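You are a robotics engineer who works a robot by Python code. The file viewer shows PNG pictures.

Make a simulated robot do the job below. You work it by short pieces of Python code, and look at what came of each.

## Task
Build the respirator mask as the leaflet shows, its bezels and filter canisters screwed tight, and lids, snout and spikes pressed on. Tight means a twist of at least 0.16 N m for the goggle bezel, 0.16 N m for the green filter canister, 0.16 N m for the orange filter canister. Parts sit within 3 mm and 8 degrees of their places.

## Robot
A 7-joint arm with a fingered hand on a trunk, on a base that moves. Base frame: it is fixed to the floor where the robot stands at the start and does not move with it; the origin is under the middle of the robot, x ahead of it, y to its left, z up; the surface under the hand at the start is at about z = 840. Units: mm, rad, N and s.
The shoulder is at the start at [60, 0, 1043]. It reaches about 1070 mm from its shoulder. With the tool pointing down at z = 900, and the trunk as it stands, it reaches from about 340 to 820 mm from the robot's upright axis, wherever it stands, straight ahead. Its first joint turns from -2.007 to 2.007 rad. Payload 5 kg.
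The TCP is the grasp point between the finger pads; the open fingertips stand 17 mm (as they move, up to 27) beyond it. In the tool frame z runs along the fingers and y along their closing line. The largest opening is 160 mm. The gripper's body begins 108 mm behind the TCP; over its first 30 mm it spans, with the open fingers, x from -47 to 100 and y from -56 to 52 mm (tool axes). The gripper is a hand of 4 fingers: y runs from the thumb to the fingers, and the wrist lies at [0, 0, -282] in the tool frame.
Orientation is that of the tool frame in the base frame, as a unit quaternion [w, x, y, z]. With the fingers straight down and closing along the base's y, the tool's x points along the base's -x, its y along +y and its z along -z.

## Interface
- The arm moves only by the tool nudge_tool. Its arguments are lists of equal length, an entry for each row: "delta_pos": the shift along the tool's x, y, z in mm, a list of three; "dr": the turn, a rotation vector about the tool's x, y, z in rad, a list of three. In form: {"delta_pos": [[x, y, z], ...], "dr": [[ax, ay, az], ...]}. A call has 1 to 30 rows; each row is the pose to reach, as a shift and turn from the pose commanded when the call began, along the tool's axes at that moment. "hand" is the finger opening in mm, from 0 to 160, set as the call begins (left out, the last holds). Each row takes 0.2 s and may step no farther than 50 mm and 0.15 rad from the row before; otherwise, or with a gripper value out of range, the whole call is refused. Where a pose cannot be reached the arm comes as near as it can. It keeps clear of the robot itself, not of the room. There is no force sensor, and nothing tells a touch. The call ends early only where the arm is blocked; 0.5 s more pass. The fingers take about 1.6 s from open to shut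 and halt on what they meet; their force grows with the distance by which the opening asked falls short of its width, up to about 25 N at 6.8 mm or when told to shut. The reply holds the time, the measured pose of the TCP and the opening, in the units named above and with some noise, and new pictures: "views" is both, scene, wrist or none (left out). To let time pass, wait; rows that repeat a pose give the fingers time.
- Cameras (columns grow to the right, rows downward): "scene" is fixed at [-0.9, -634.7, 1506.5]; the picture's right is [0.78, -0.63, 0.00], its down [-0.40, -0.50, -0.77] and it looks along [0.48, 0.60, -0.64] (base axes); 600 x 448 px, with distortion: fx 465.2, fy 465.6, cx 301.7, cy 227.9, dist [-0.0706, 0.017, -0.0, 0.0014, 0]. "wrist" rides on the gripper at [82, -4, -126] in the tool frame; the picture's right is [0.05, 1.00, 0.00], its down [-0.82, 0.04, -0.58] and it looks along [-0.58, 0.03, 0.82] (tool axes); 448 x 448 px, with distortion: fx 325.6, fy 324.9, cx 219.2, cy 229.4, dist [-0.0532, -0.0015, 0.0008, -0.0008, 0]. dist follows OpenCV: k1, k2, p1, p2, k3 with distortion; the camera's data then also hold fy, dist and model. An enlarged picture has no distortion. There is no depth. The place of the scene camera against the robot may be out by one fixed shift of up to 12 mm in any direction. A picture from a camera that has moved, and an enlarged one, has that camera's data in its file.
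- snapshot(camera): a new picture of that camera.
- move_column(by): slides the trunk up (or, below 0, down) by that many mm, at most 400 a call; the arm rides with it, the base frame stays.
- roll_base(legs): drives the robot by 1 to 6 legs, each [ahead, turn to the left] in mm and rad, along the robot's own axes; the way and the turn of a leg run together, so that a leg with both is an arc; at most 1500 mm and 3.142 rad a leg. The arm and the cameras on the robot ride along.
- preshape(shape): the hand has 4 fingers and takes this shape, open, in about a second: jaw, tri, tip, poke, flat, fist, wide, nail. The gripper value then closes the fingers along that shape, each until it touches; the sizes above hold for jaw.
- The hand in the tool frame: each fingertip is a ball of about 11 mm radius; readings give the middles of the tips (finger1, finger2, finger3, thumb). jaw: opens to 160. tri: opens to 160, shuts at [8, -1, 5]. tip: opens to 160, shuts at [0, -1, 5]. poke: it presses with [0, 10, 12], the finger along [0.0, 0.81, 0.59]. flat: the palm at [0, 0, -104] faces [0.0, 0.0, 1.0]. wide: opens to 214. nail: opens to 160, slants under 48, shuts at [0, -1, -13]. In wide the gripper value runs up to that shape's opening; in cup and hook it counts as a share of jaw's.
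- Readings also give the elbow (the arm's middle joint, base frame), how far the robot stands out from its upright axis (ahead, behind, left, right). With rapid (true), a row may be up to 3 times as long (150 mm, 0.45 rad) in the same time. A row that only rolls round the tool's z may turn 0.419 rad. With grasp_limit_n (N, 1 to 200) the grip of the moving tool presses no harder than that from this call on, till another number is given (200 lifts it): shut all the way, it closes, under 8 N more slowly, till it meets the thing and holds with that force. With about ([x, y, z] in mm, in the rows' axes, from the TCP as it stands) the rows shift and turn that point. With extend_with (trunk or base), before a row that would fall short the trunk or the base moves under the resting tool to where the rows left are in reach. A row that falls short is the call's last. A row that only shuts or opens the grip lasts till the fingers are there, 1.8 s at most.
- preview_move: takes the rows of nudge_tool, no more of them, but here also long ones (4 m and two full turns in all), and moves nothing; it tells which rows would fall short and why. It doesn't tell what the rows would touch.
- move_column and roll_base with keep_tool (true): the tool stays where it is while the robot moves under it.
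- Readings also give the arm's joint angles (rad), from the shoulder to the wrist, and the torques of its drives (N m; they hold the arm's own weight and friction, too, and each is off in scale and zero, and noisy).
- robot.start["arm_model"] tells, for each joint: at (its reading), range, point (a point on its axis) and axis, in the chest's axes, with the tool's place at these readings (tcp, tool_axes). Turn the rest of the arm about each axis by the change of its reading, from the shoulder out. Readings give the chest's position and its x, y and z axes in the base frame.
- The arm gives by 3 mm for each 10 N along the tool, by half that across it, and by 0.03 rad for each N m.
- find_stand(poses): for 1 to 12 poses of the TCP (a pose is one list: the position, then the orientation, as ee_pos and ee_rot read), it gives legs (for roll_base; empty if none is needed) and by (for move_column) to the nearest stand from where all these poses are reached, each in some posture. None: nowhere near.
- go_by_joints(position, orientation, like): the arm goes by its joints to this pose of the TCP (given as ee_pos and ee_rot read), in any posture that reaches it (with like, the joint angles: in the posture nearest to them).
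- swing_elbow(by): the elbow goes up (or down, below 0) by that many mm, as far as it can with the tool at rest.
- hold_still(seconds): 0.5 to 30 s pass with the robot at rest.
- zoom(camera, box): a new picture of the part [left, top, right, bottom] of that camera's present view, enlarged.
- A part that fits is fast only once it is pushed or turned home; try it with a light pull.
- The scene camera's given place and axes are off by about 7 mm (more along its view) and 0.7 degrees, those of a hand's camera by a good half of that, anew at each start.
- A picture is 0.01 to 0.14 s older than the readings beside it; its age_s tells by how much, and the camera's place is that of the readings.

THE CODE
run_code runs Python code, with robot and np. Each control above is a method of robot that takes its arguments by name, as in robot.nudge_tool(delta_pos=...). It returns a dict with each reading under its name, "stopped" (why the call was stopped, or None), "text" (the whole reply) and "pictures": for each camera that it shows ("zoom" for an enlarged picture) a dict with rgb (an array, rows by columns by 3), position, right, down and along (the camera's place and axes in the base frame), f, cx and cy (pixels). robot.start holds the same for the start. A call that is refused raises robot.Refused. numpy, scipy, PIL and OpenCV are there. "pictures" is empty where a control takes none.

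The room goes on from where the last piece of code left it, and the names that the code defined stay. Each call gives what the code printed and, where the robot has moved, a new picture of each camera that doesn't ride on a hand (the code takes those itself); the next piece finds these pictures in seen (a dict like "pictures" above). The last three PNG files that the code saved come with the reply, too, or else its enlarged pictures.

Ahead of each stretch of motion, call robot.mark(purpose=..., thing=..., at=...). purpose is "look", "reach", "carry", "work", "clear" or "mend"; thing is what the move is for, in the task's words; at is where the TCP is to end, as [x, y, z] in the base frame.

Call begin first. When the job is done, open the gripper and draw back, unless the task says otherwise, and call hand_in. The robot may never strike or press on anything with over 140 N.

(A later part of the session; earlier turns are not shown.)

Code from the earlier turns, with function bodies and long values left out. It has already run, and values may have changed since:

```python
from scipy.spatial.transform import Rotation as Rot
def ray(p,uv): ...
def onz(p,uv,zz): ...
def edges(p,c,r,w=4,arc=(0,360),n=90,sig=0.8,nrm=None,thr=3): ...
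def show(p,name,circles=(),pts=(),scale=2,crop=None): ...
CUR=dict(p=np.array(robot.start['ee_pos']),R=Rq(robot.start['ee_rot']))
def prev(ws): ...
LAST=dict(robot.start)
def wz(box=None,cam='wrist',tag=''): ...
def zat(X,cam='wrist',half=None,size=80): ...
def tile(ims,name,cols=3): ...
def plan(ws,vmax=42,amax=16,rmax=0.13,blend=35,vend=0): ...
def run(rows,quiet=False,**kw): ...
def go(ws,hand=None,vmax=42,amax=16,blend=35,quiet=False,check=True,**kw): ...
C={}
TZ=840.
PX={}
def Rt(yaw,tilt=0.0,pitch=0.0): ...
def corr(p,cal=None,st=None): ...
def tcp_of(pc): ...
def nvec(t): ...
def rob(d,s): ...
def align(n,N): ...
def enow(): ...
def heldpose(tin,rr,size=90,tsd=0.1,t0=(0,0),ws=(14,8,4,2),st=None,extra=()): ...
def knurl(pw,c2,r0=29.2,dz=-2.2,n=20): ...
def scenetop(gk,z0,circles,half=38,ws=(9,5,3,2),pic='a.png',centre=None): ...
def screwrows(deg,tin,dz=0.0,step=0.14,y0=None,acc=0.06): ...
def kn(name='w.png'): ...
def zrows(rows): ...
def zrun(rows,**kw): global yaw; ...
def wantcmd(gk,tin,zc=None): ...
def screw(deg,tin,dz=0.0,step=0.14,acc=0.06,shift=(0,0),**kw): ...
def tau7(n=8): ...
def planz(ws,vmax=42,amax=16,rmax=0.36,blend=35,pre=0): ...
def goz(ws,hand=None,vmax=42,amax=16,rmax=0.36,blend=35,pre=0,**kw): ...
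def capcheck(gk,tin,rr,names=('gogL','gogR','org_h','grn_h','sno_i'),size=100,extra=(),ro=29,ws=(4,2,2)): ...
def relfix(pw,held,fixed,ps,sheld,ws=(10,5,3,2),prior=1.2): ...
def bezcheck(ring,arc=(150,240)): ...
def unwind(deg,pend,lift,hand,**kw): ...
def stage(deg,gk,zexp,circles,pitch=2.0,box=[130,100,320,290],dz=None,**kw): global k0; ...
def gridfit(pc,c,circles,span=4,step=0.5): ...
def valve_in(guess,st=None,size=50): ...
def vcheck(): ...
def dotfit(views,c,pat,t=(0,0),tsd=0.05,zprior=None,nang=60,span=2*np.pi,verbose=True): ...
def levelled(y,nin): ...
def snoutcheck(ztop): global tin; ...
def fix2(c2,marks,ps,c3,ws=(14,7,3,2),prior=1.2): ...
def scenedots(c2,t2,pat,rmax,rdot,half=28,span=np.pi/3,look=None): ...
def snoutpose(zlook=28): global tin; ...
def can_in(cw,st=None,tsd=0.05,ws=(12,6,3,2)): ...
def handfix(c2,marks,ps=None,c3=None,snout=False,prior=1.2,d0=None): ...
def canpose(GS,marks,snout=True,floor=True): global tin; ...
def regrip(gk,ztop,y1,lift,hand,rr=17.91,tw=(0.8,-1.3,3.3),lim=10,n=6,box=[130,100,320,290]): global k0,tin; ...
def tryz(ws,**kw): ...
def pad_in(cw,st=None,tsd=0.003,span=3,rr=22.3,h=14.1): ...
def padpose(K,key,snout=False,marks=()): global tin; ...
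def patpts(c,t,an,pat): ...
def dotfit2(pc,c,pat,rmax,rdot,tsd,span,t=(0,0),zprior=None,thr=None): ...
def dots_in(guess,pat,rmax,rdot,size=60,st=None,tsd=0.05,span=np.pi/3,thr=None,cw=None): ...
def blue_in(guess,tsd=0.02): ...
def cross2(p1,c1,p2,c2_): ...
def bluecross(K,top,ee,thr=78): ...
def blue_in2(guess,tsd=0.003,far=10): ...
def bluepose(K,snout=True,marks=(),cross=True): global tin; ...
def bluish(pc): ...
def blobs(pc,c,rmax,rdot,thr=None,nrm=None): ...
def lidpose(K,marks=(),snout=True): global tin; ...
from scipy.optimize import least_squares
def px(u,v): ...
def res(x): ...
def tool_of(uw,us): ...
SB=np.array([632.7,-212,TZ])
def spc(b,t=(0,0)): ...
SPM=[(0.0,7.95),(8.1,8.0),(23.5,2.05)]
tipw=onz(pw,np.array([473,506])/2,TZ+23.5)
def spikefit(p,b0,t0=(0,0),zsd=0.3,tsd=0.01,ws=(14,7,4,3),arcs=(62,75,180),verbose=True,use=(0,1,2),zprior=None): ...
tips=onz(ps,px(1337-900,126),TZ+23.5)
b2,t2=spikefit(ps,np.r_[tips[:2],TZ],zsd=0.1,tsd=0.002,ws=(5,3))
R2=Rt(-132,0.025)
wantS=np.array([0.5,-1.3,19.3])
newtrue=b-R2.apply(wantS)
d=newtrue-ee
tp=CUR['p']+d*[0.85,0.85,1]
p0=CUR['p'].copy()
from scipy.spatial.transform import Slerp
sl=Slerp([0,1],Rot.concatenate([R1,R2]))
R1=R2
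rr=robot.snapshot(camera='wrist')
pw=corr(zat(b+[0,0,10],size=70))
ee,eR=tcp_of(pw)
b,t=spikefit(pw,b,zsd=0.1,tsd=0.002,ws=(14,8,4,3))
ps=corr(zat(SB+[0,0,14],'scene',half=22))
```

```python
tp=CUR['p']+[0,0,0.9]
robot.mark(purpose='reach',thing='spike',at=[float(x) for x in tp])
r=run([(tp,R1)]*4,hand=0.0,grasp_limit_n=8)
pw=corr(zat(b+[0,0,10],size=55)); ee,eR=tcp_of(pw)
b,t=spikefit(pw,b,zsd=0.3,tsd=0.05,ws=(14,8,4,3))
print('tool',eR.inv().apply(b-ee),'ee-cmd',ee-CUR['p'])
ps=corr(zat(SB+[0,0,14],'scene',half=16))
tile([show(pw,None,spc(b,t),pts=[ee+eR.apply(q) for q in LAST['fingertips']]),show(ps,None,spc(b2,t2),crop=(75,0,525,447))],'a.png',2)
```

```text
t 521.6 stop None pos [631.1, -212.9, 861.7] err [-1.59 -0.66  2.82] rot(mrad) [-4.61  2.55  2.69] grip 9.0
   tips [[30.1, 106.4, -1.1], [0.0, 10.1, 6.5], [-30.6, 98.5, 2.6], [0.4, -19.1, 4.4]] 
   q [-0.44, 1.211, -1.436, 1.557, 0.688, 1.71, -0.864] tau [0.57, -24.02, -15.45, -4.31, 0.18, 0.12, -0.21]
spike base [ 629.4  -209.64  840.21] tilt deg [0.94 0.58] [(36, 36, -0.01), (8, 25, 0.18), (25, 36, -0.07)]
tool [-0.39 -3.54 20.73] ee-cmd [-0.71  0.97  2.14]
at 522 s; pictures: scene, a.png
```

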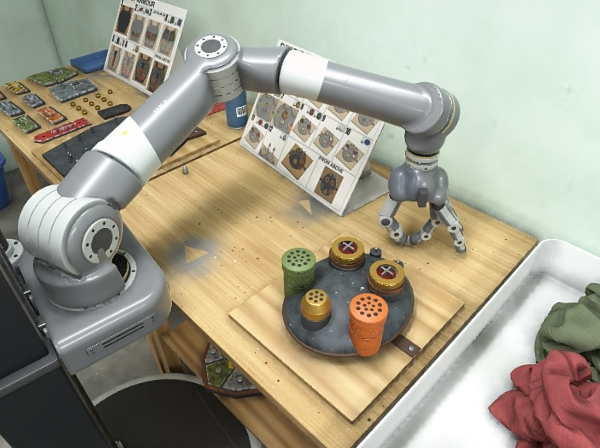

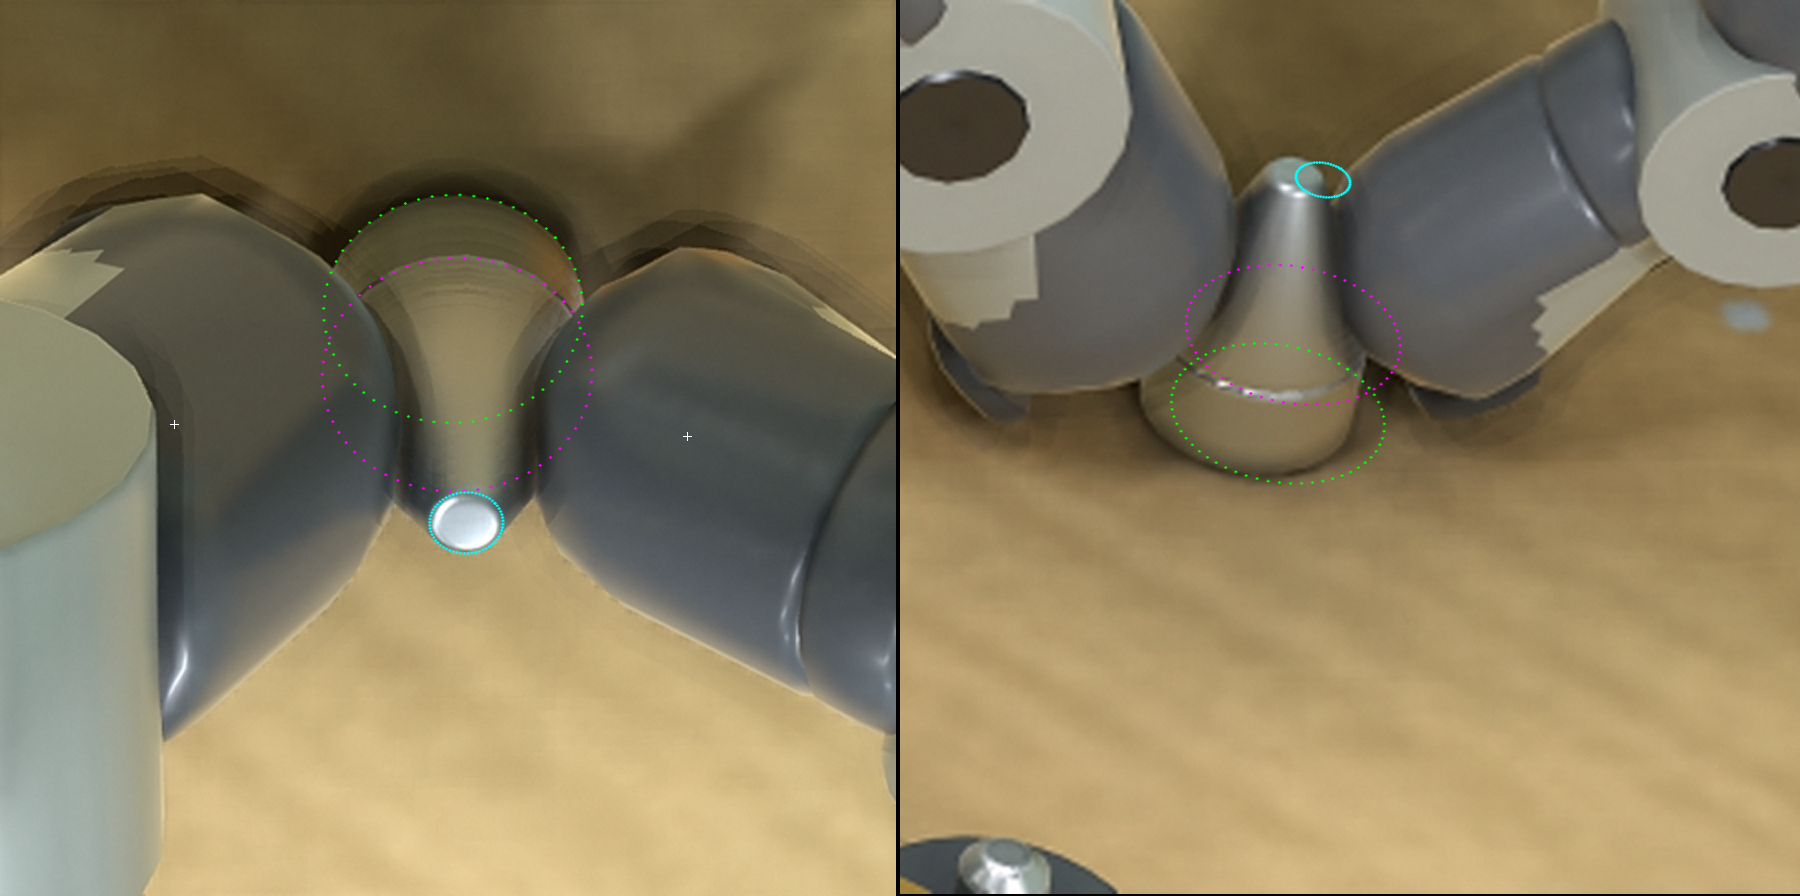

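```python
sin0=eR.inv().apply(b-ee); p0=CUR['p'].copy(); tp=p0+[0,0,4.5]
robot.mark(purpose='carry',thing='spike',at=[float(x) for x in tp])
r=run([(p0+[0,0,2],R1),(tp,R1)])
def spike_in(guess,size=50,tsd=0.08,zsd=0.3,name='a.png',scene=None):
    ee,eR=tcp_of(corr(wz())); c=ee+eR.apply(guess)
    pw=corr(zat(c+[0,0,10],size=size)); ee,eR=tcp_of(pw); c=ee+eR.apply(guess)
    b,t=spikefit(pw,c,zsd=zsd,tsd=tsd,ws=(12,7,4,3),arcs=(55,45,180))
    s=eR.inv().apply(b-ee); print('in tool',s,'tip',eR.inv().apply(b+23.35*nvec(t)-ee),'ee-cmd',ee-CUR['p'])
    return s,b,t,pw,ee,eR
s,b,t,pw,ee,eR=spike_in(sin0)
ps=corr(zat(SB+[0,0,14],'scene',half=16))
tile([show(pw,None,spc(b,t)),show(ps,None,spc(b2,t2),crop=(75,0,525,447))],'a.png',2)
```

```text
t 522.4 stop None pos [631.6, -213.5, 866.5] err [-1.09 -1.26  3.12] rot(mrad) [-4.61  2.55  2.69] grip 9.0
   tips [[29.9, 102.4, 1.6], [0.0, 10.1, 6.5], [-30.4, 95.7, 3.9], [0.4, -19.1, 4.4]] 
   q [-0.44, 1.203, -1.44, 1.555, 0.677, 1.716, -0.864] tau [0.13, -23.78, -15.17, -5.05, 0.15, 0.18, -0.17]
spike base [ 629.05 -211.    844.07] tilt deg [1.28 0.01] [(36, 36, 0.01), (33, 36, -0.02), (25, 36, -0.09)]
in tool [-0.4  -3.51 20.83] tip [-0.91 -2.56 -2.49] ee-cmd [-1.08 -0.36  1.61]
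at 522 s; pictures: scene, a.png
```

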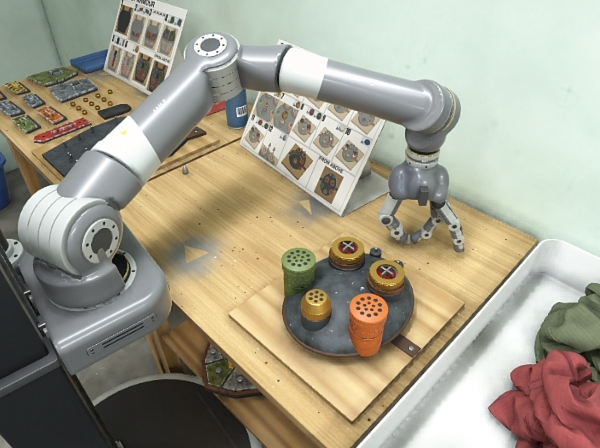

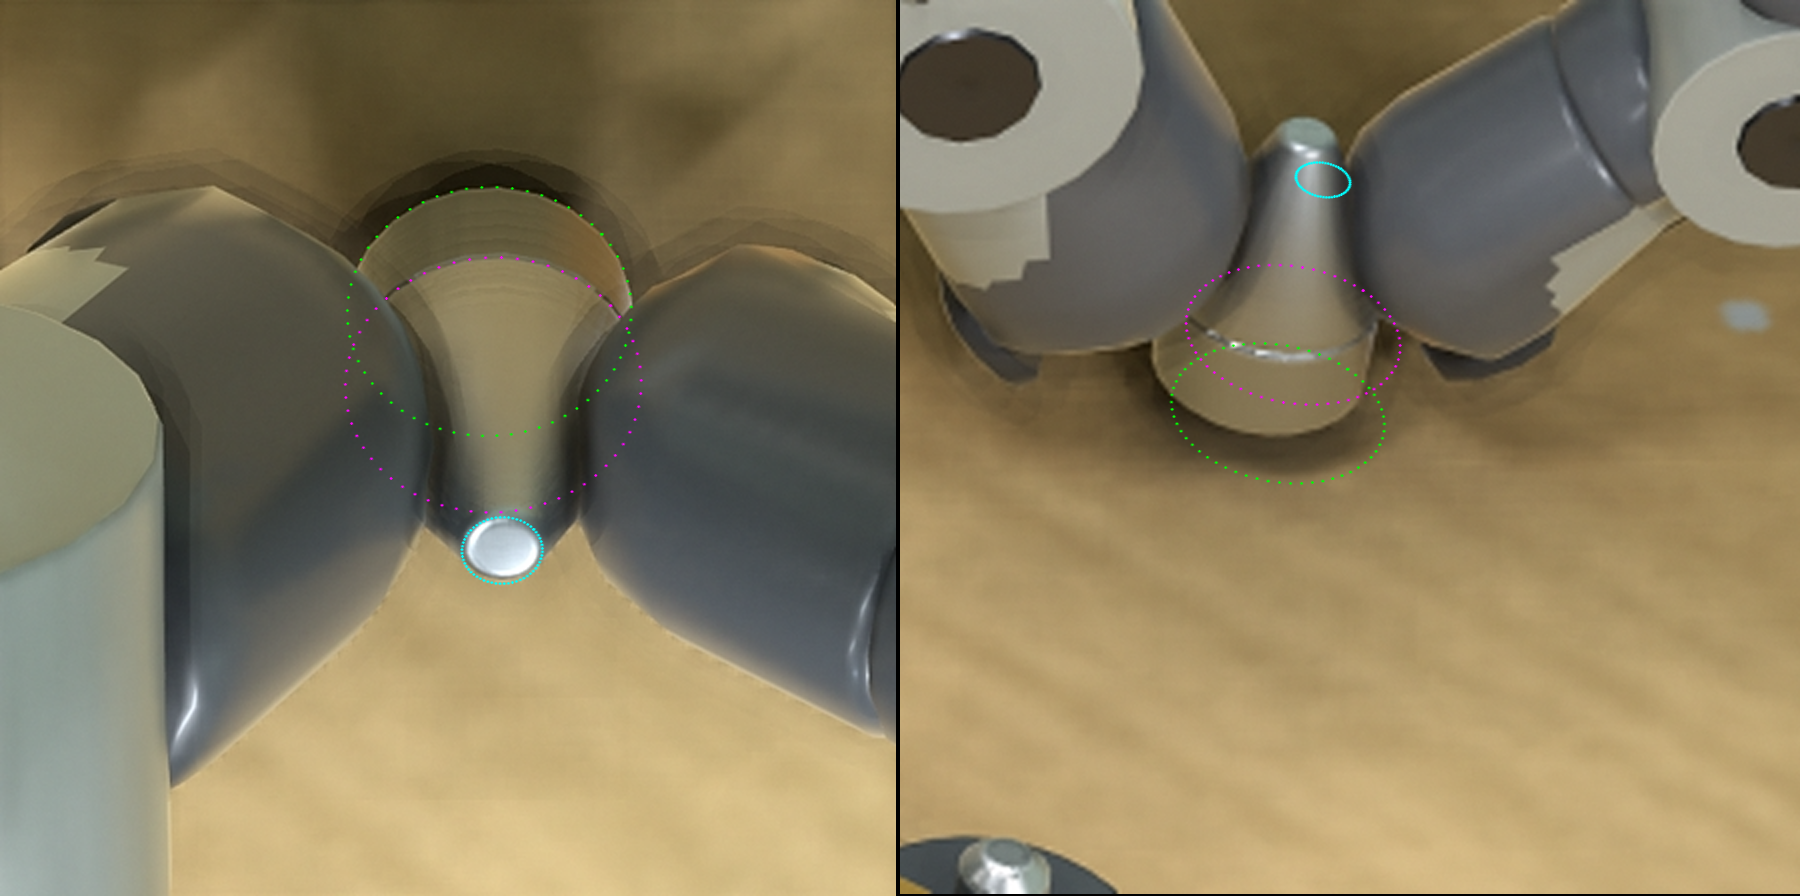

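```python
sin=s.copy()
PR=PX['pinR'].copy(); PL=PX['pinL'].copy()
R2=Rt(-138,0.025); EM=np.array([-1.0,-0.8,1.8])
tp=PR+[0,0,17]-R2.apply(sin)-EM
p0=CUR['p'].copy()
ws=[(p0+[-4,-2,50],R1),(np.array([560,-254,965.]),Rt(-136,0.025)),(tp+[4,2,10],R2),(tp,R2)]
rows=plan(ws,28,10)
print(len(rows),prev(rows)['text']); print([np.round(p).tolist() for p,R in rows])
robot.mark(purpose='carry',thing='spike',at=[float(x) for x in tp])
r=go(ws,vmax=28,amax=10)
R1=R2; yaw=-138
s,b,t,pw,ee,eR=spike_in(sin)
pz=corr(zat(PR+[0,0,8],size=60)); ps=corr(zat(PR+[0,0,18],'scene',half=16)); pf=corr(wz())
tile([show(pz,None,spc(b,t)+[(PR,1.5),([PR[0],PR[1],906],10.5)]),show(ps,None,spc(b,t)+[(PR,1.5),([PR[0],PR[1],906],10.5)],crop=(75,0,525,447))],'a.png',2)
show(pf,'b.png',[(C['bezL'][:3],17.91),(C['bezR'][:3],17.91),([PL[0],PL[1],906],10.5)])
```

```text
10 every row is in reach
fingertips at the last pose, as now bent (base frame): [[604.0, -337.0, 953.0], [521.0, -289.0, 947.0], [555.0, -372.0, 951.0], [501.0, -267.0, 949.0]]
[[632.0, -213.0, 872.0], [630.0, -213.0, 891.0], [623.0, -218.0, 914.0], [606.0, -227.0, 930.0], [587.0, -238.0, 944.0], [569.0, -249.0, 957.0], [547.0, -262.0, 963.0], [529.0, -273.0, 962.0], [517.0, -280.0, 957.0], [515.0, -281.0, 951.0]]
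t 524.8 stop None pos [513.8, -282.8, 952.8] err [-0.9  -1.8   2.05] rot(mrad) [-0.55  5.12  1.54] grip 8.9
   tips [[29.9, 102.4, 1.6], [0.0, 10.1, 6.5], [-30.4, 95.7, 3.9], [0.4, -19.1, 4.4]] 
   q [-0.41, 0.995, -1.559, 1.747, 0.476, 1.737, -1.002] tau [-0.26, -19.3, -15.23, -6.54, 0.06, 0.03, -0.17]
spike base [ 511.01 -279.68  929.37] tilt deg [1.5  0.07] [(34, 36, 0.01), (33, 36, -0.01), (33, 35, -0.02)]
in tool [-0.45 -3.48 20.88] tip [-0.93 -2.49 -2.45] ee-cmd [-1.27 -0.57 -0.44]
at 525 s; pictures: scene, a.png, b.png
```

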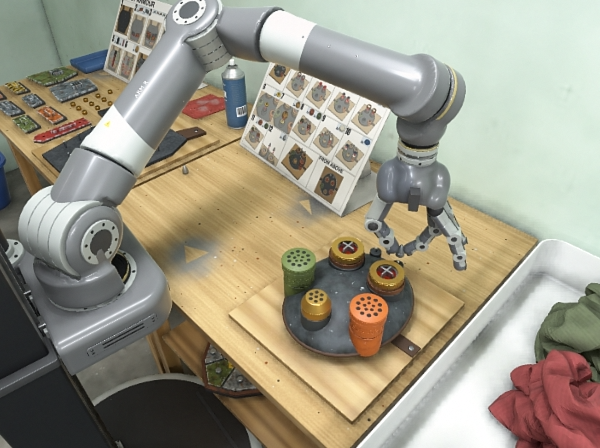

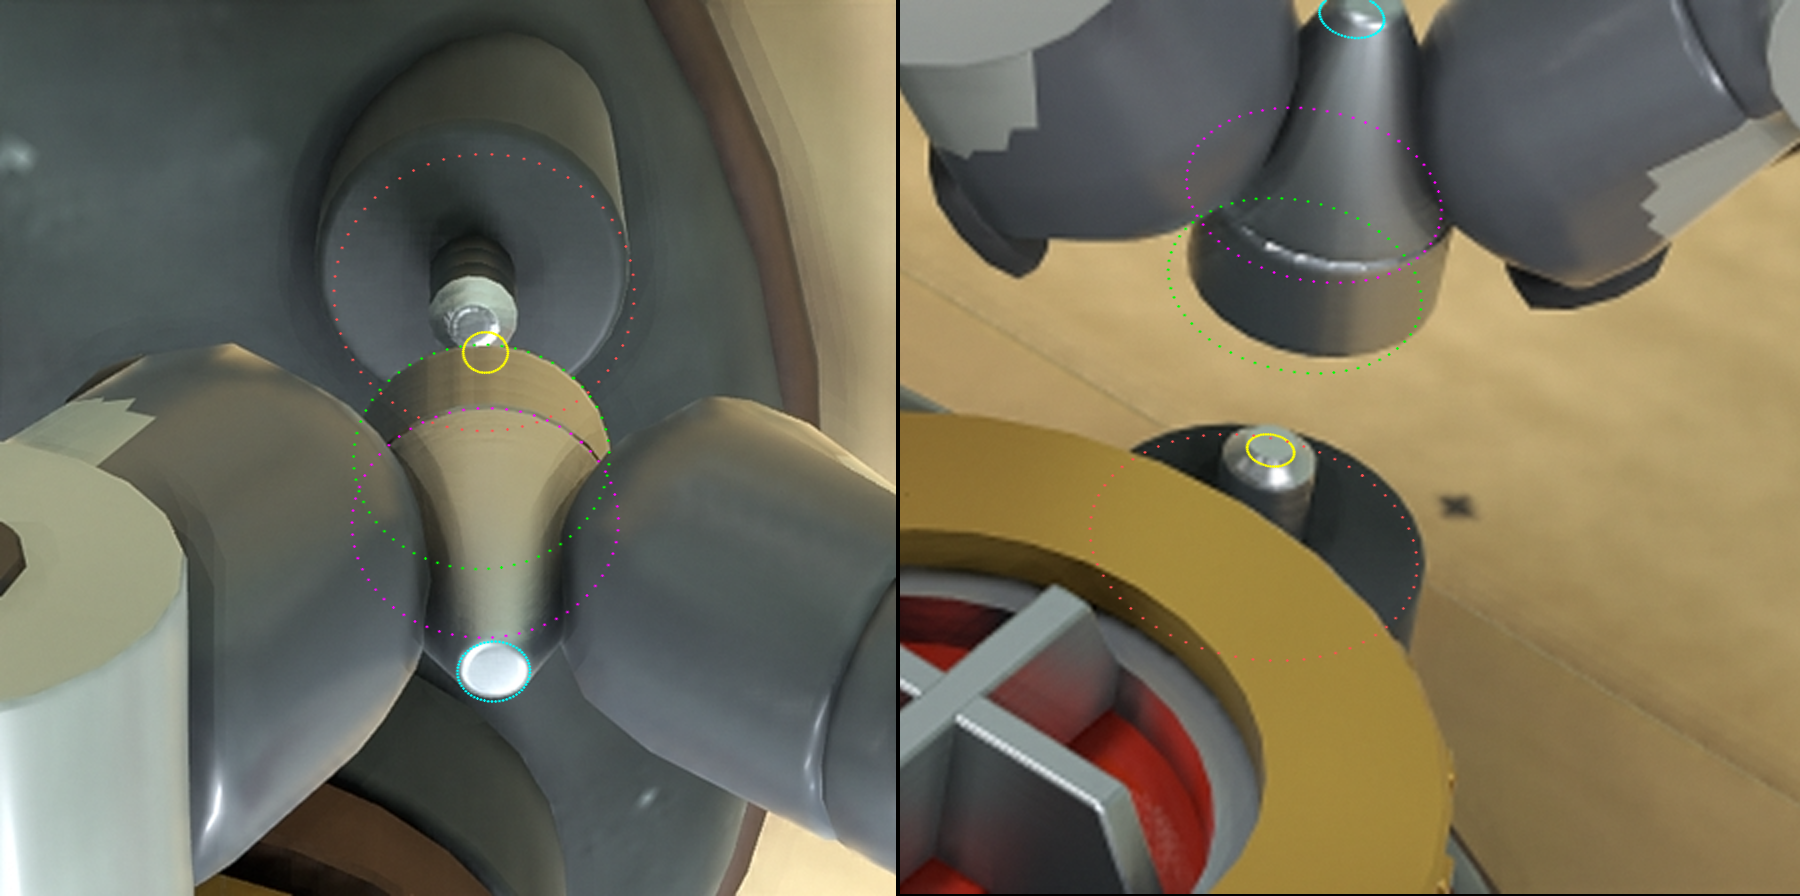

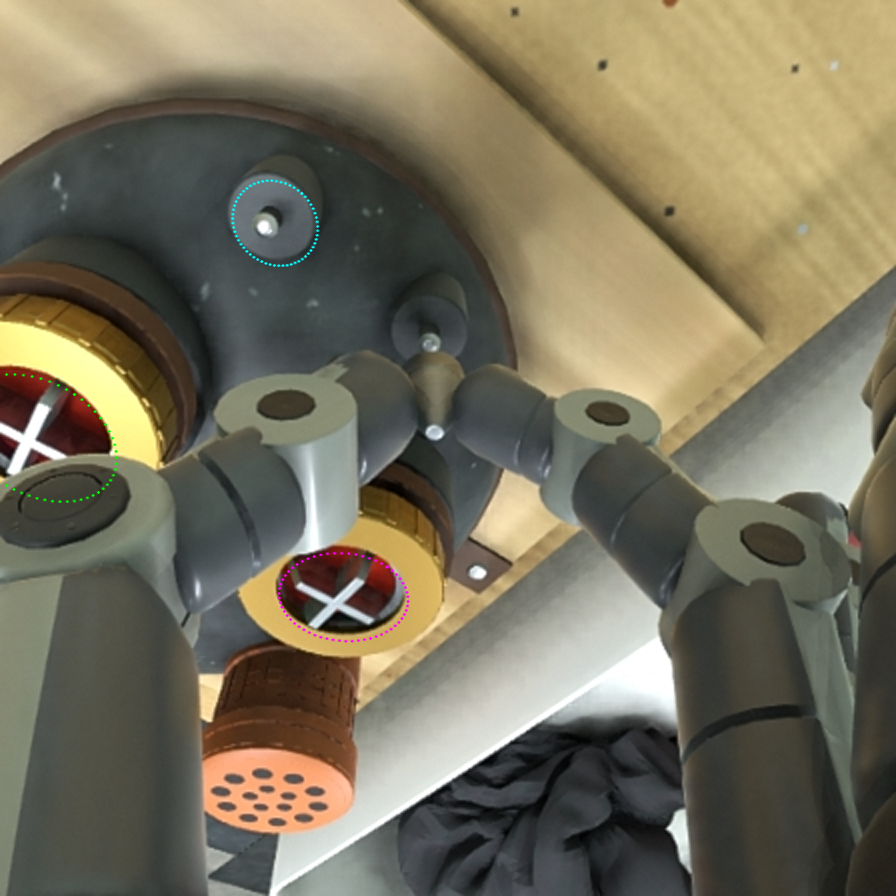

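```python
def circfit(p,c0,r,arc,ws=(10,5,3),fitr=False,n=48):
    az=np.degrees(np.arctan2(*(p['position']-c0)[[1,0]])); c=np.array(c0,float)
    for w in ws:
        e=edges(p,c,r,w,(az+arc[0],az+arc[1]),n,thr=3); X=onz(p,e,c[2])[:,:2]
        f=lambda x: np.linalg.norm(X-x[:2],axis=1)-(x[2] if fitr else r)
        x=least_squares(lambda x: rob(f(x),0.08),np.r_[c[:2],r]).x; c[:2]=x[:2]
        if fitr: r=x[2]
    return c,r,(int((np.abs(f(x))<0.15).sum()),len(e))
Pw=onz(pz,np.array([474,326])/2-0.25,PR[2]); print('pin top wrist',Pw)
cb,rb,q=circfit(pz,np.r_[Pw[:2],906],10.7,(-115,115),fitr=True); print('boss',cb,rb,q)
cc,rc,q=circfit(pz,np.r_[Pw[:2],913.0],2.9,(-120,120),ws=(5,3),fitr=True); print('chamfer',cc,rc,q)
ct,rt,q=circfit(pz,Pw,1.5,(-180,180),ws=(3,2),fitr=True); print('top',ct,rt,q)
Ps=onz(ps,px(1269-900,446),PR[2]); print('pin top scene',Ps)
cts,rts,q=circfit(ps,Ps,1.5,(-180,180),ws=(3,2),fitr=True); print('top',cts,rts,q)
cbs,rbs,q=circfit(ps,np.r_[Ps[:2],906],rb,(95,215),ws=(6,3)); print('boss scene',cbs,q)
ps=corr(zat(PR+[0,0,20],'scene',half=19))
g=b+np.array([1.5,0,0])
bs,ts=spikefit(ps,g,t0=t,zsd=0.05,tsd=0.02,ws=(8,5,3),arcs=(80,50,180))
tile([show(pz,None,spc(b,t)+[(ct,rt),(cb,rb),(cc,rc)]),show(ps,None,spc(bs,ts)+[(cts,rts),(cbs,rb)],crop=(75,0,525,447))],'a.png',2)
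```

```text
pin top wrist [ 512.24 -277.97  914.64]
boss [ 512.62 -277.98  906.  ] 10.631447549078274 (28, 38)
chamfer [ 512.13 -277.99  913.  ] 2.9602418574008906 (45, 47)
top [ 512.25 -278.1   914.64] 1.5355220500681734 (37, 48)
pin top scene [ 511.62 -279.55  914.64]
top [ 512.06 -279.4   914.64] 1.5850122125672241 (39, 45)
boss scene [ 512.17 -279.41  906.  ] (43, 48)
spike base [ 512.88 -279.44  929.37] tilt deg [0.72 0.98] [(35, 36, 0.02), (19, 36, -0.1), (21, 34, 0.01)]
at 525 s; pictures: a.png
```

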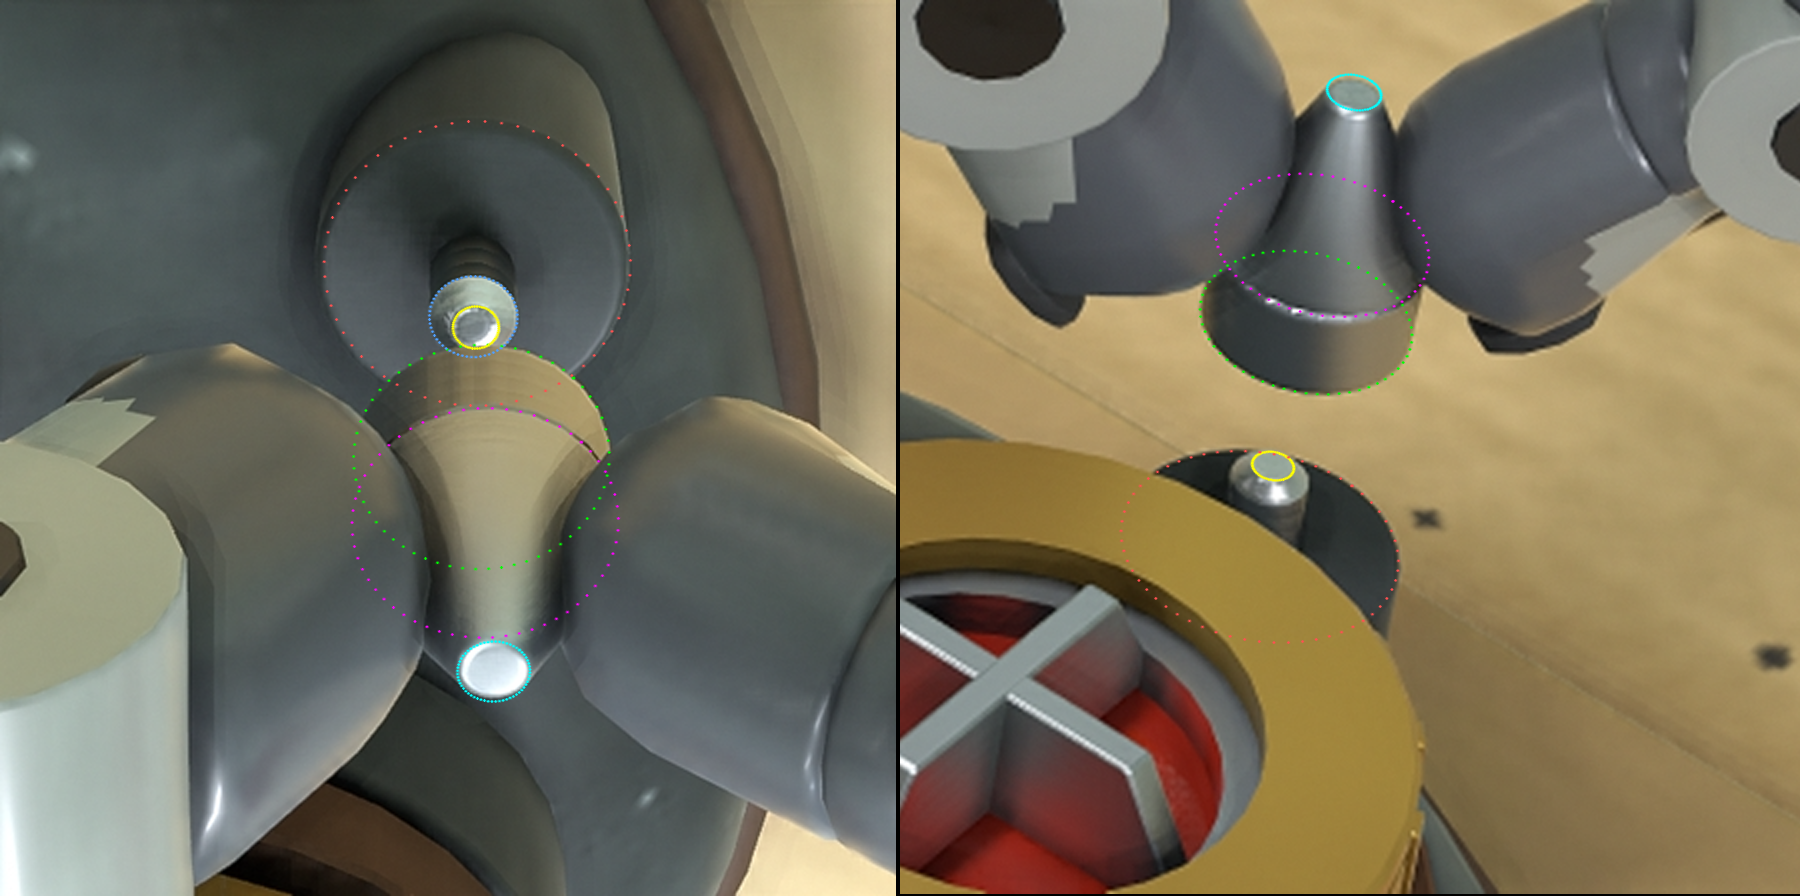

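```python
def solve_v(vw,uw,vs,us):
    A=np.c_[uw,-us]; ab=np.linalg.lstsq(A,vs-vw,rcond=None)[0]
    v1=vw+ab[0]*uw; v2=vs+ab[1]*us
    return 0.65*v1+0.35*v2,np.linalg.norm(v1-v2),ab
unit=lambda a:a/np.linalg.norm(a)
v,miss,ab=solve_v(b-ct,unit(b-pz['position']),bs-cts,unit(bs-ps['position'])); print(v,miss,ab)
BOFF=ct-cb; PS=cts.copy(); EW=ct-PR
tt=np.radians([1.1,0.5]); D=align(nvec(tt),[0,0,1.])
d=np.array([0,0,1.5])-v
# TCP shift that keeps the base point where it should be while turning
rel=b-ee; d_t=d+rel-D.apply(rel); print(d,d_t)
tp=CUR['p']+d_t*[0.85,0.85,1]; Rn=D*R1
robot.mark(purpose='carry',thing='spike',at=[float(x) for x in tp])
p0=CUR['p'].copy()
r=run([(p0+(tp-p0)*f,Rn) for f in (0.3,0.7,0.92,1.0)])
R1=Rn
def spike_rel(P,PS,guess_v,rb=10.63,tag='a.png',sarcs=(80,50,180),barc=(-100,100),ew=None):
    global sin,EW
    s,b,t,pw,ee,eR=spike_in(sin)
    pz=corr(zat(P+[0,0,3],size=55))
    g=b-guess_v-BOFF; g[2]=906
    cb,_,q=circfit(pz,g,rb,barc,ws=(20,10,5,3)); print('boss',cb,q)
    ct=cb+BOFF; vw=b-ct
    ps=corr(zat(P+[0,0,6],'scene',half=19))
    bs,ts=spikefit(ps,PS+guess_v,t0=t,zsd=0.05,tsd=0.02,ws=(12,8,5,3),arcs=sarcs)
    v,miss,ab=solve_v(vw,unit(b-pz['position']),bs-PS,unit(bs-ps['position']))
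    print('v',v,'miss',round(miss,2),'vw',vw,'vs',bs-PS)
    tile([show(pz,None,spc(b,t)+[(ct,1.5),(cb,rb)]),show(ps,None,spc(bs,ts)+[(PS,1.5)],crop=(75,0,525,447))],tag,2)
    return v,b,t,ts,ee,eR
v,b,t,ts,ee,eR=spike_rel(PR,PS,np.array([0,0,1.5]))
```

```text
[-0.63 -1.   16.29] 0.07973034855377675 [-1.78 -2.34]
[  0.63   1.   -14.79] [  0.45   1.4  -14.74]
Traceback (most recent call last):
  File "code248", line 15, in <module>
    r=run([(p0+(tp-p0)*f,Rn) for f in (0.3,0.7,0.92,1.0)])
  File "code13", line 28, in run
    dd=[rel(p,R) for p,R in rows]
        ~~~^^^^^
TypeError: 'numpy.ndarray' object is not callable
at 525 s; pictures: none, as the robot has not moved
```

```python
def rel(p,R,cur=None):
    cur=cur or CUR
    return [float(v) for v in cur['R'].inv().apply(np.array(p,float)-cur['p'])],[float(v) for v in (cur['R'].inv()*R).as_rotvec()]
def spike_rel(P,PS,guess_v,rb=10.63,tag='a.png',sarcs=(80,50,180),barc=(-100,100)):
    global sin
    s,b,t,pw,ee,eR=spike_in(sin)
    pz=corr(zat(P+[0,0,3],size=55))
    g=b-guess_v-BOFF; g[2]=906
    cb,_,q=circfit(pz,g,rb,barc,ws=(20,10,5,3)); print('boss',cb,q)
    ct=cb+BOFF; vw=b-ct
    ps=corr(zat(P+[0,0,6],'scene',half=19))
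    bs,ts=spikefit(ps,PS+guess_v,t0=t,zsd=0.05,tsd=0.02,ws=(12,8,5,3),arcs=sarcs)
    v,miss,ab=solve_v(vw,unit(b-pz['position']),bs-PS,unit(bs-ps['position']))
    print('v',v,'miss',round(miss,2),'vw',vw,'vs',bs-PS)
    tile([show(pz,None,spc(b,t)+[(ct,1.5),(cb,rb)]),show(ps,None,spc(bs,ts)+[(PS,1.5)],crop=(75,0,525,447))],tag,2)
    return v,b,t,ts,ee,eR
robot.mark(purpose='carry',thing='spike',at=[float(x) for x in tp])
r=run([(p0+(tp-p0)*f,Rn) for f in (0.3,0.7,0.92,1.0)])
R1=Rn
v,b,t,ts,ee,eR=spike_rel(PR,PS,np.array([0,0,1.5]))
```

```text
t 525.8 stop None pos [512.9, -281.4, 938.4] err [-2.18 -1.59  2.39] rot(mrad) [-0.01  6.65 -0.48] grip 8.9
   tips [[29.9, 102.4, 1.6], [0.0, 10.1, 6.5], [-30.4, 95.7, 3.9], [0.4, -19.1, 4.4]] 
   q [-0.429, 1.018, -1.56, 1.782, 0.525, 1.691, -0.995] tau [0.07, -18.7, -14.19, -6.97, 0.15, 0.19, -0.18]
spike base [ 510.99 -278.74  917.04] tilt deg [ 0.6  -0.33] [(33, 33, 0.01), (26, 36, -0.02), (34, 36, -0.03)]
in tool [-0.43 -3.51 20.89] tip [-0.92 -2.47 -2.43] ee-cmd [-1.84 -0.49  2.03]
boss [ 511.13 -279.12  906.  ] (32, 42)
spike base [ 512.54 -278.41  916.14] tilt deg [-0.32  0.71] [(23, 35, 0.07), (19, 36, -0.12), (21, 35, 0.03)]
v [0.06 0.46 2.12] miss 0.3 vw [0.23 0.49 2.39] vs [0.48 0.99 1.5 ]
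at 526 s; pictures: scene, a.png
```

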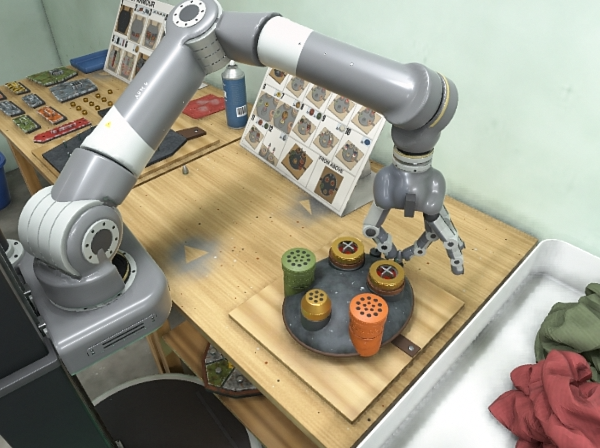

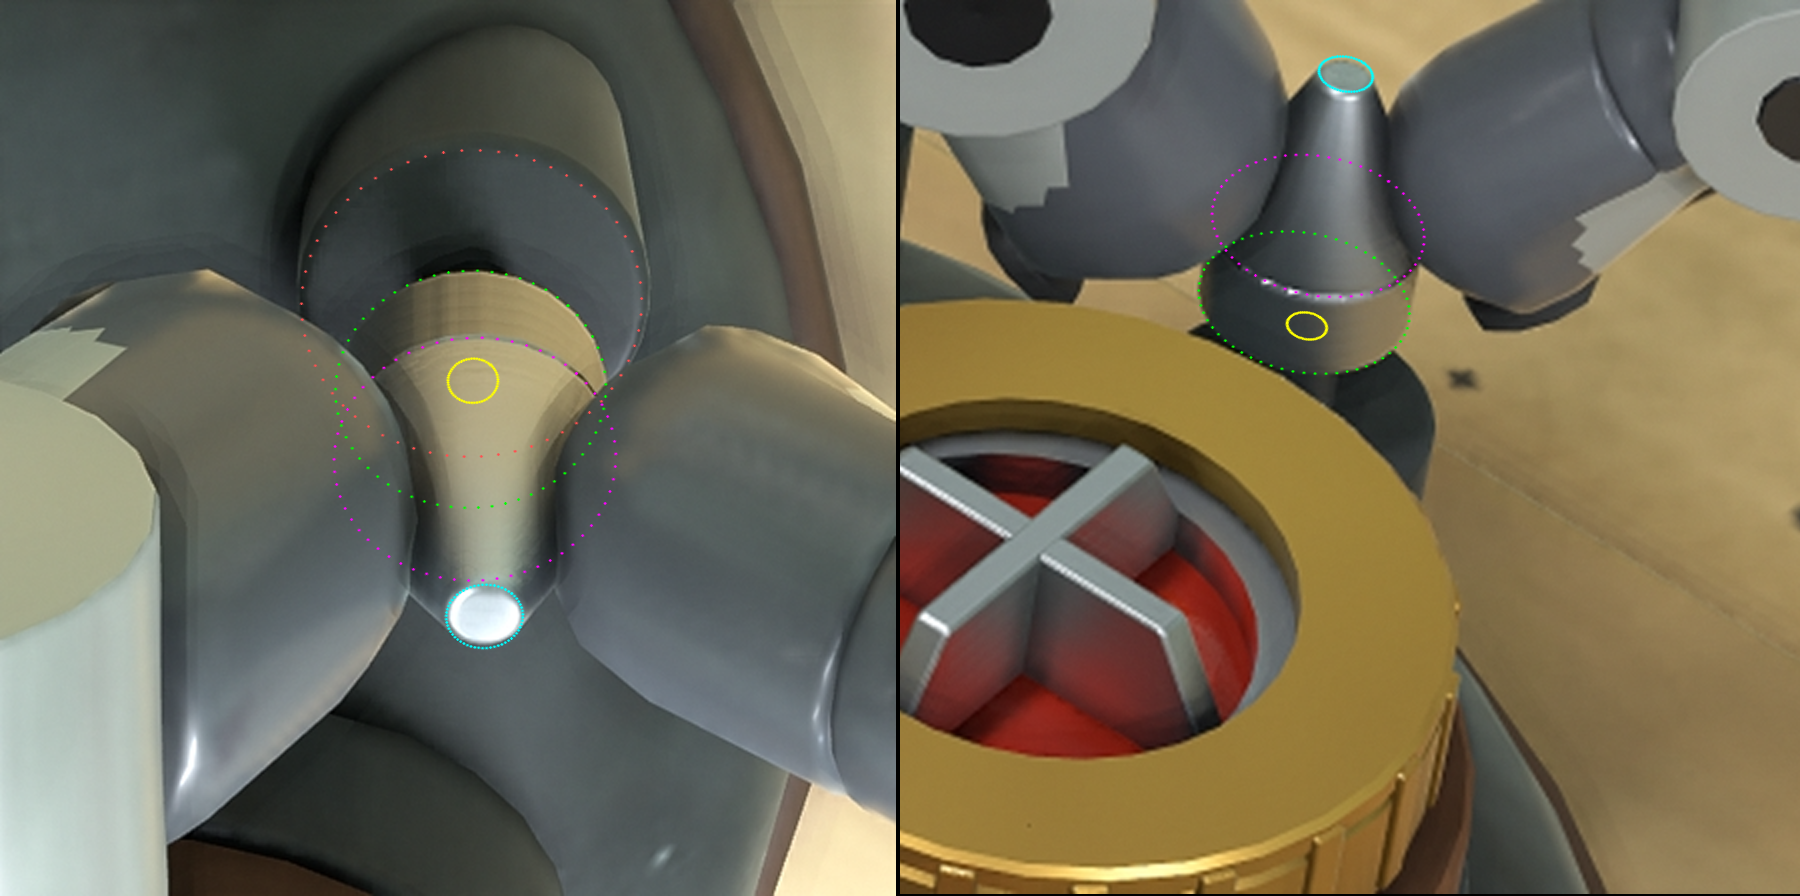

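```python
p0=CUR['p'].copy(); tp=p0+[0.15,-0.25,-7.0]
robot.mark(purpose='work',thing='spike',at=[float(x) for x in tp])
r=run([(p0+(tp-p0)*f,R1) for f in (0.25,0.5,0.75,1.0)])
v,b,t,ts,ee,eR=spike_rel(PR,PS,np.array([0,0,-4.8]),sarcs=(1,50,180),barc=(-80,80))
```

```text
t 527.1 stop None pos [514.0, -281.0, 931.6] err [-1.23 -0.94  2.59] rot(mrad) [-0.01  6.65 -0.48] grip 8.6
   tips [[29.9, 102.4, 1.6], [0.0, 10.1, 6.5], [-30.4, 95.7, 3.9], [-0.1, -18.4, 3.9]] 
   q [-0.428, 1.033, -1.559, 1.787, 0.543, 1.689, -1.002] tau [-0.38, -19.42, -14.63, -6.68, 0.12, 0.08, -0.28]
spike base [ 511.2  -279.29  909.55] tilt deg [ 0.54 -0.14] [(36, 36, 0.0), (24, 36, -0.01), (33, 36, -0.03)]
in tool [-0.49 -3.46 20.88] tip [-0.87 -2.37 -2.44] ee-cmd [-1.8  -0.71  1.54]
boss [ 511.67 -278.86  906.  ] (30, 32)
spike base [ 513.3  -278.18  909.84] tilt deg [ 0.88 -0.35] [(25, 34, -0.0), (20, 35, -0.02)]
v [ 0.37  0.37 -3.65] miss 0.3 vw [-0.1  -0.31 -5.09] vs [ 1.23  1.22 -4.8 ]
at 527 s; pictures: scene, a.png
```

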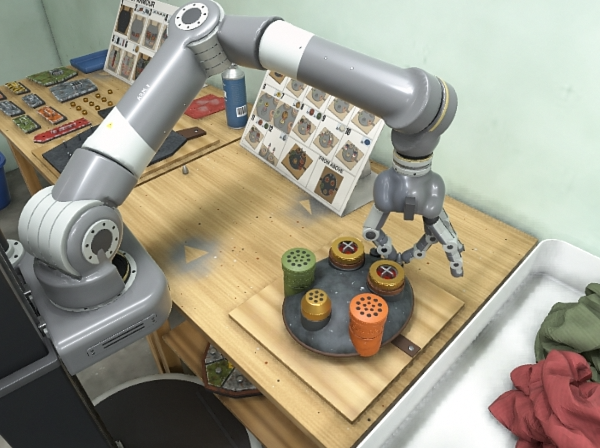

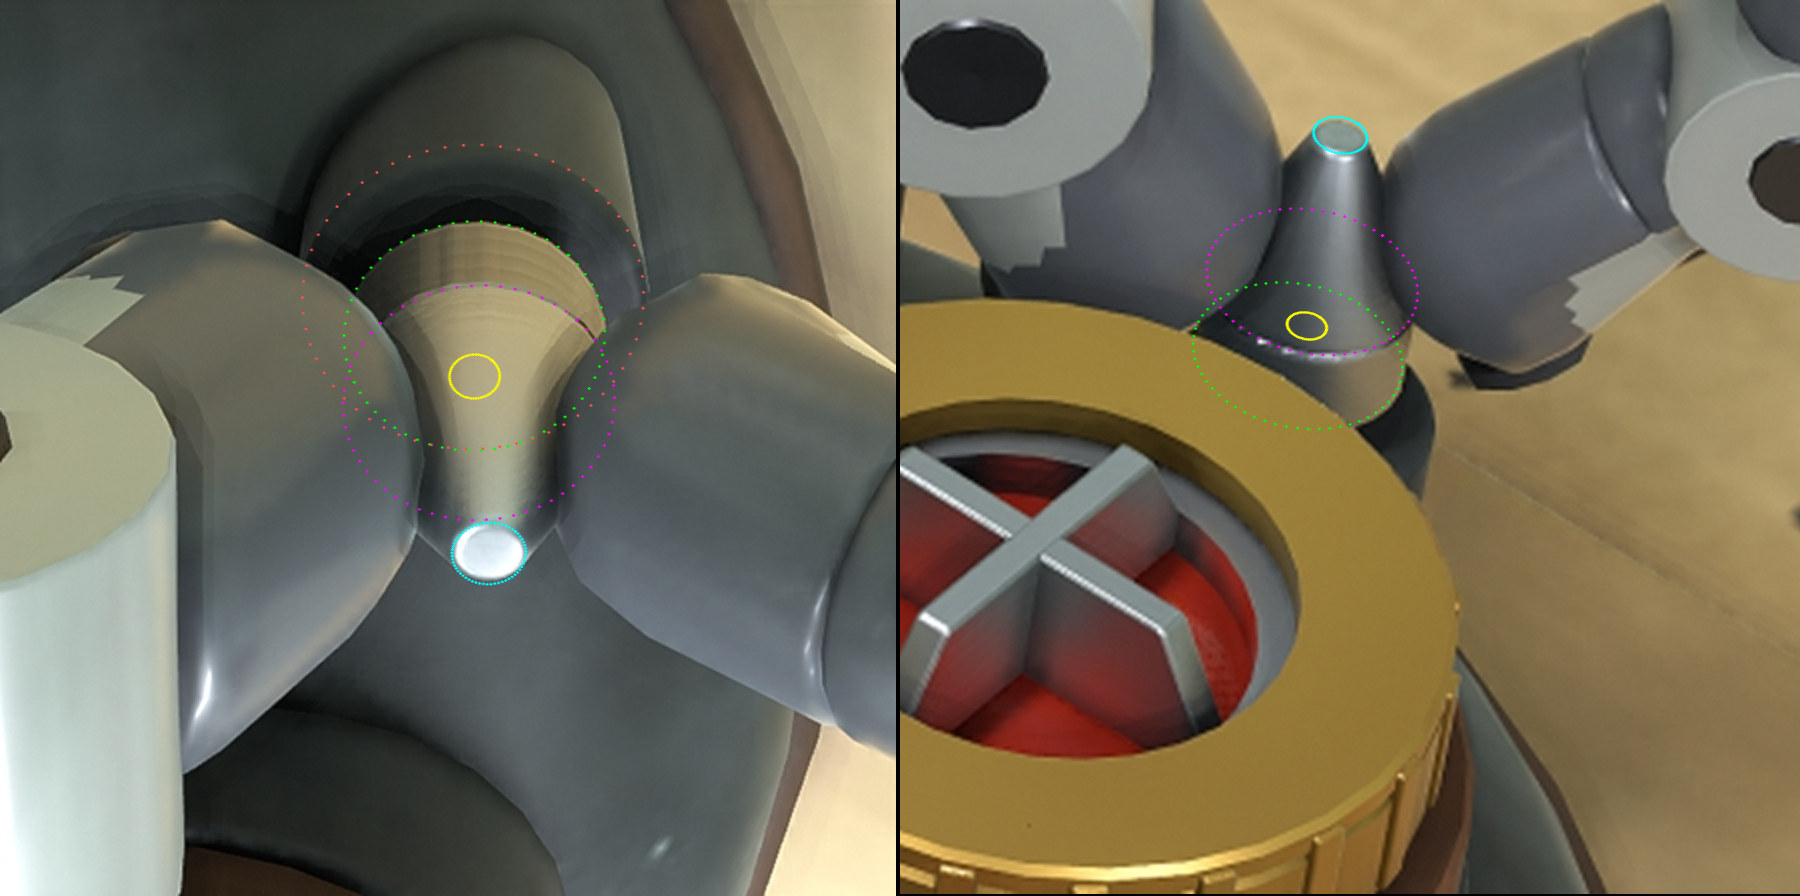

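```python
p0=CUR['p'].copy(); tp=p0+[-0.2,-0.2,-12.0]
robot.mark(purpose='work',thing='spike',at=[float(x) for x in tp])
r=run([(p0+(tp-p0)*f,R1) for f in (0.15,0.33,0.52,0.7,0.87,1.0)],hand=0.0,grasp_limit_n=14)
v,b,t,ts,ee,eR=spike_rel(PR,PS,np.array([0,0,-8.4]),sarcs=(1,50,180),barc=(-70,70))
```

```text
t 528.5 stop None pos [513.4, -282.4, 927.5] err [-1.63 -2.14 10.49] rot(mrad) [-0.45  2.2  -0.4 ] grip 9.8
   tips [[29.6, 103.5, 2.4], [-0.1, 10.4, 5.3], [-30.9, 94.3, 3.8], [-0.1, -17.7, 3.3]] 
   q [-0.426, 1.038, -1.552, 1.794, 0.559, 1.677, -1.002] tau [-0.84, -15.21, -8.38, -2.91, -0.01, 0.24, -0.18]
spike base [ 510.13 -278.98  905.01] tilt deg [ 1.01 -0.89] [(36, 36, -0.01), (24, 33, 0.01), (27, 36, 0.01)]
in tool [-1.03 -3.31 20.8 ] tip [-1.81 -2.24 -2.52] ee-cmd [-2.37  0.32  8.91]
boss [ 509.51 -281.32  906.  ] (23, 33)
spike base [ 513.81 -278.19  906.24] tilt deg [ 1.41 -2.14] [(15, 27, -0.05), (18, 35, 0.02)]
v [ 1.55  2.29 -8.99] miss 1.54 vw [ 0.99  2.45 -9.63] vs [ 1.75  1.21 -8.4 ]
at 529 s; pictures: scene, a.png
```

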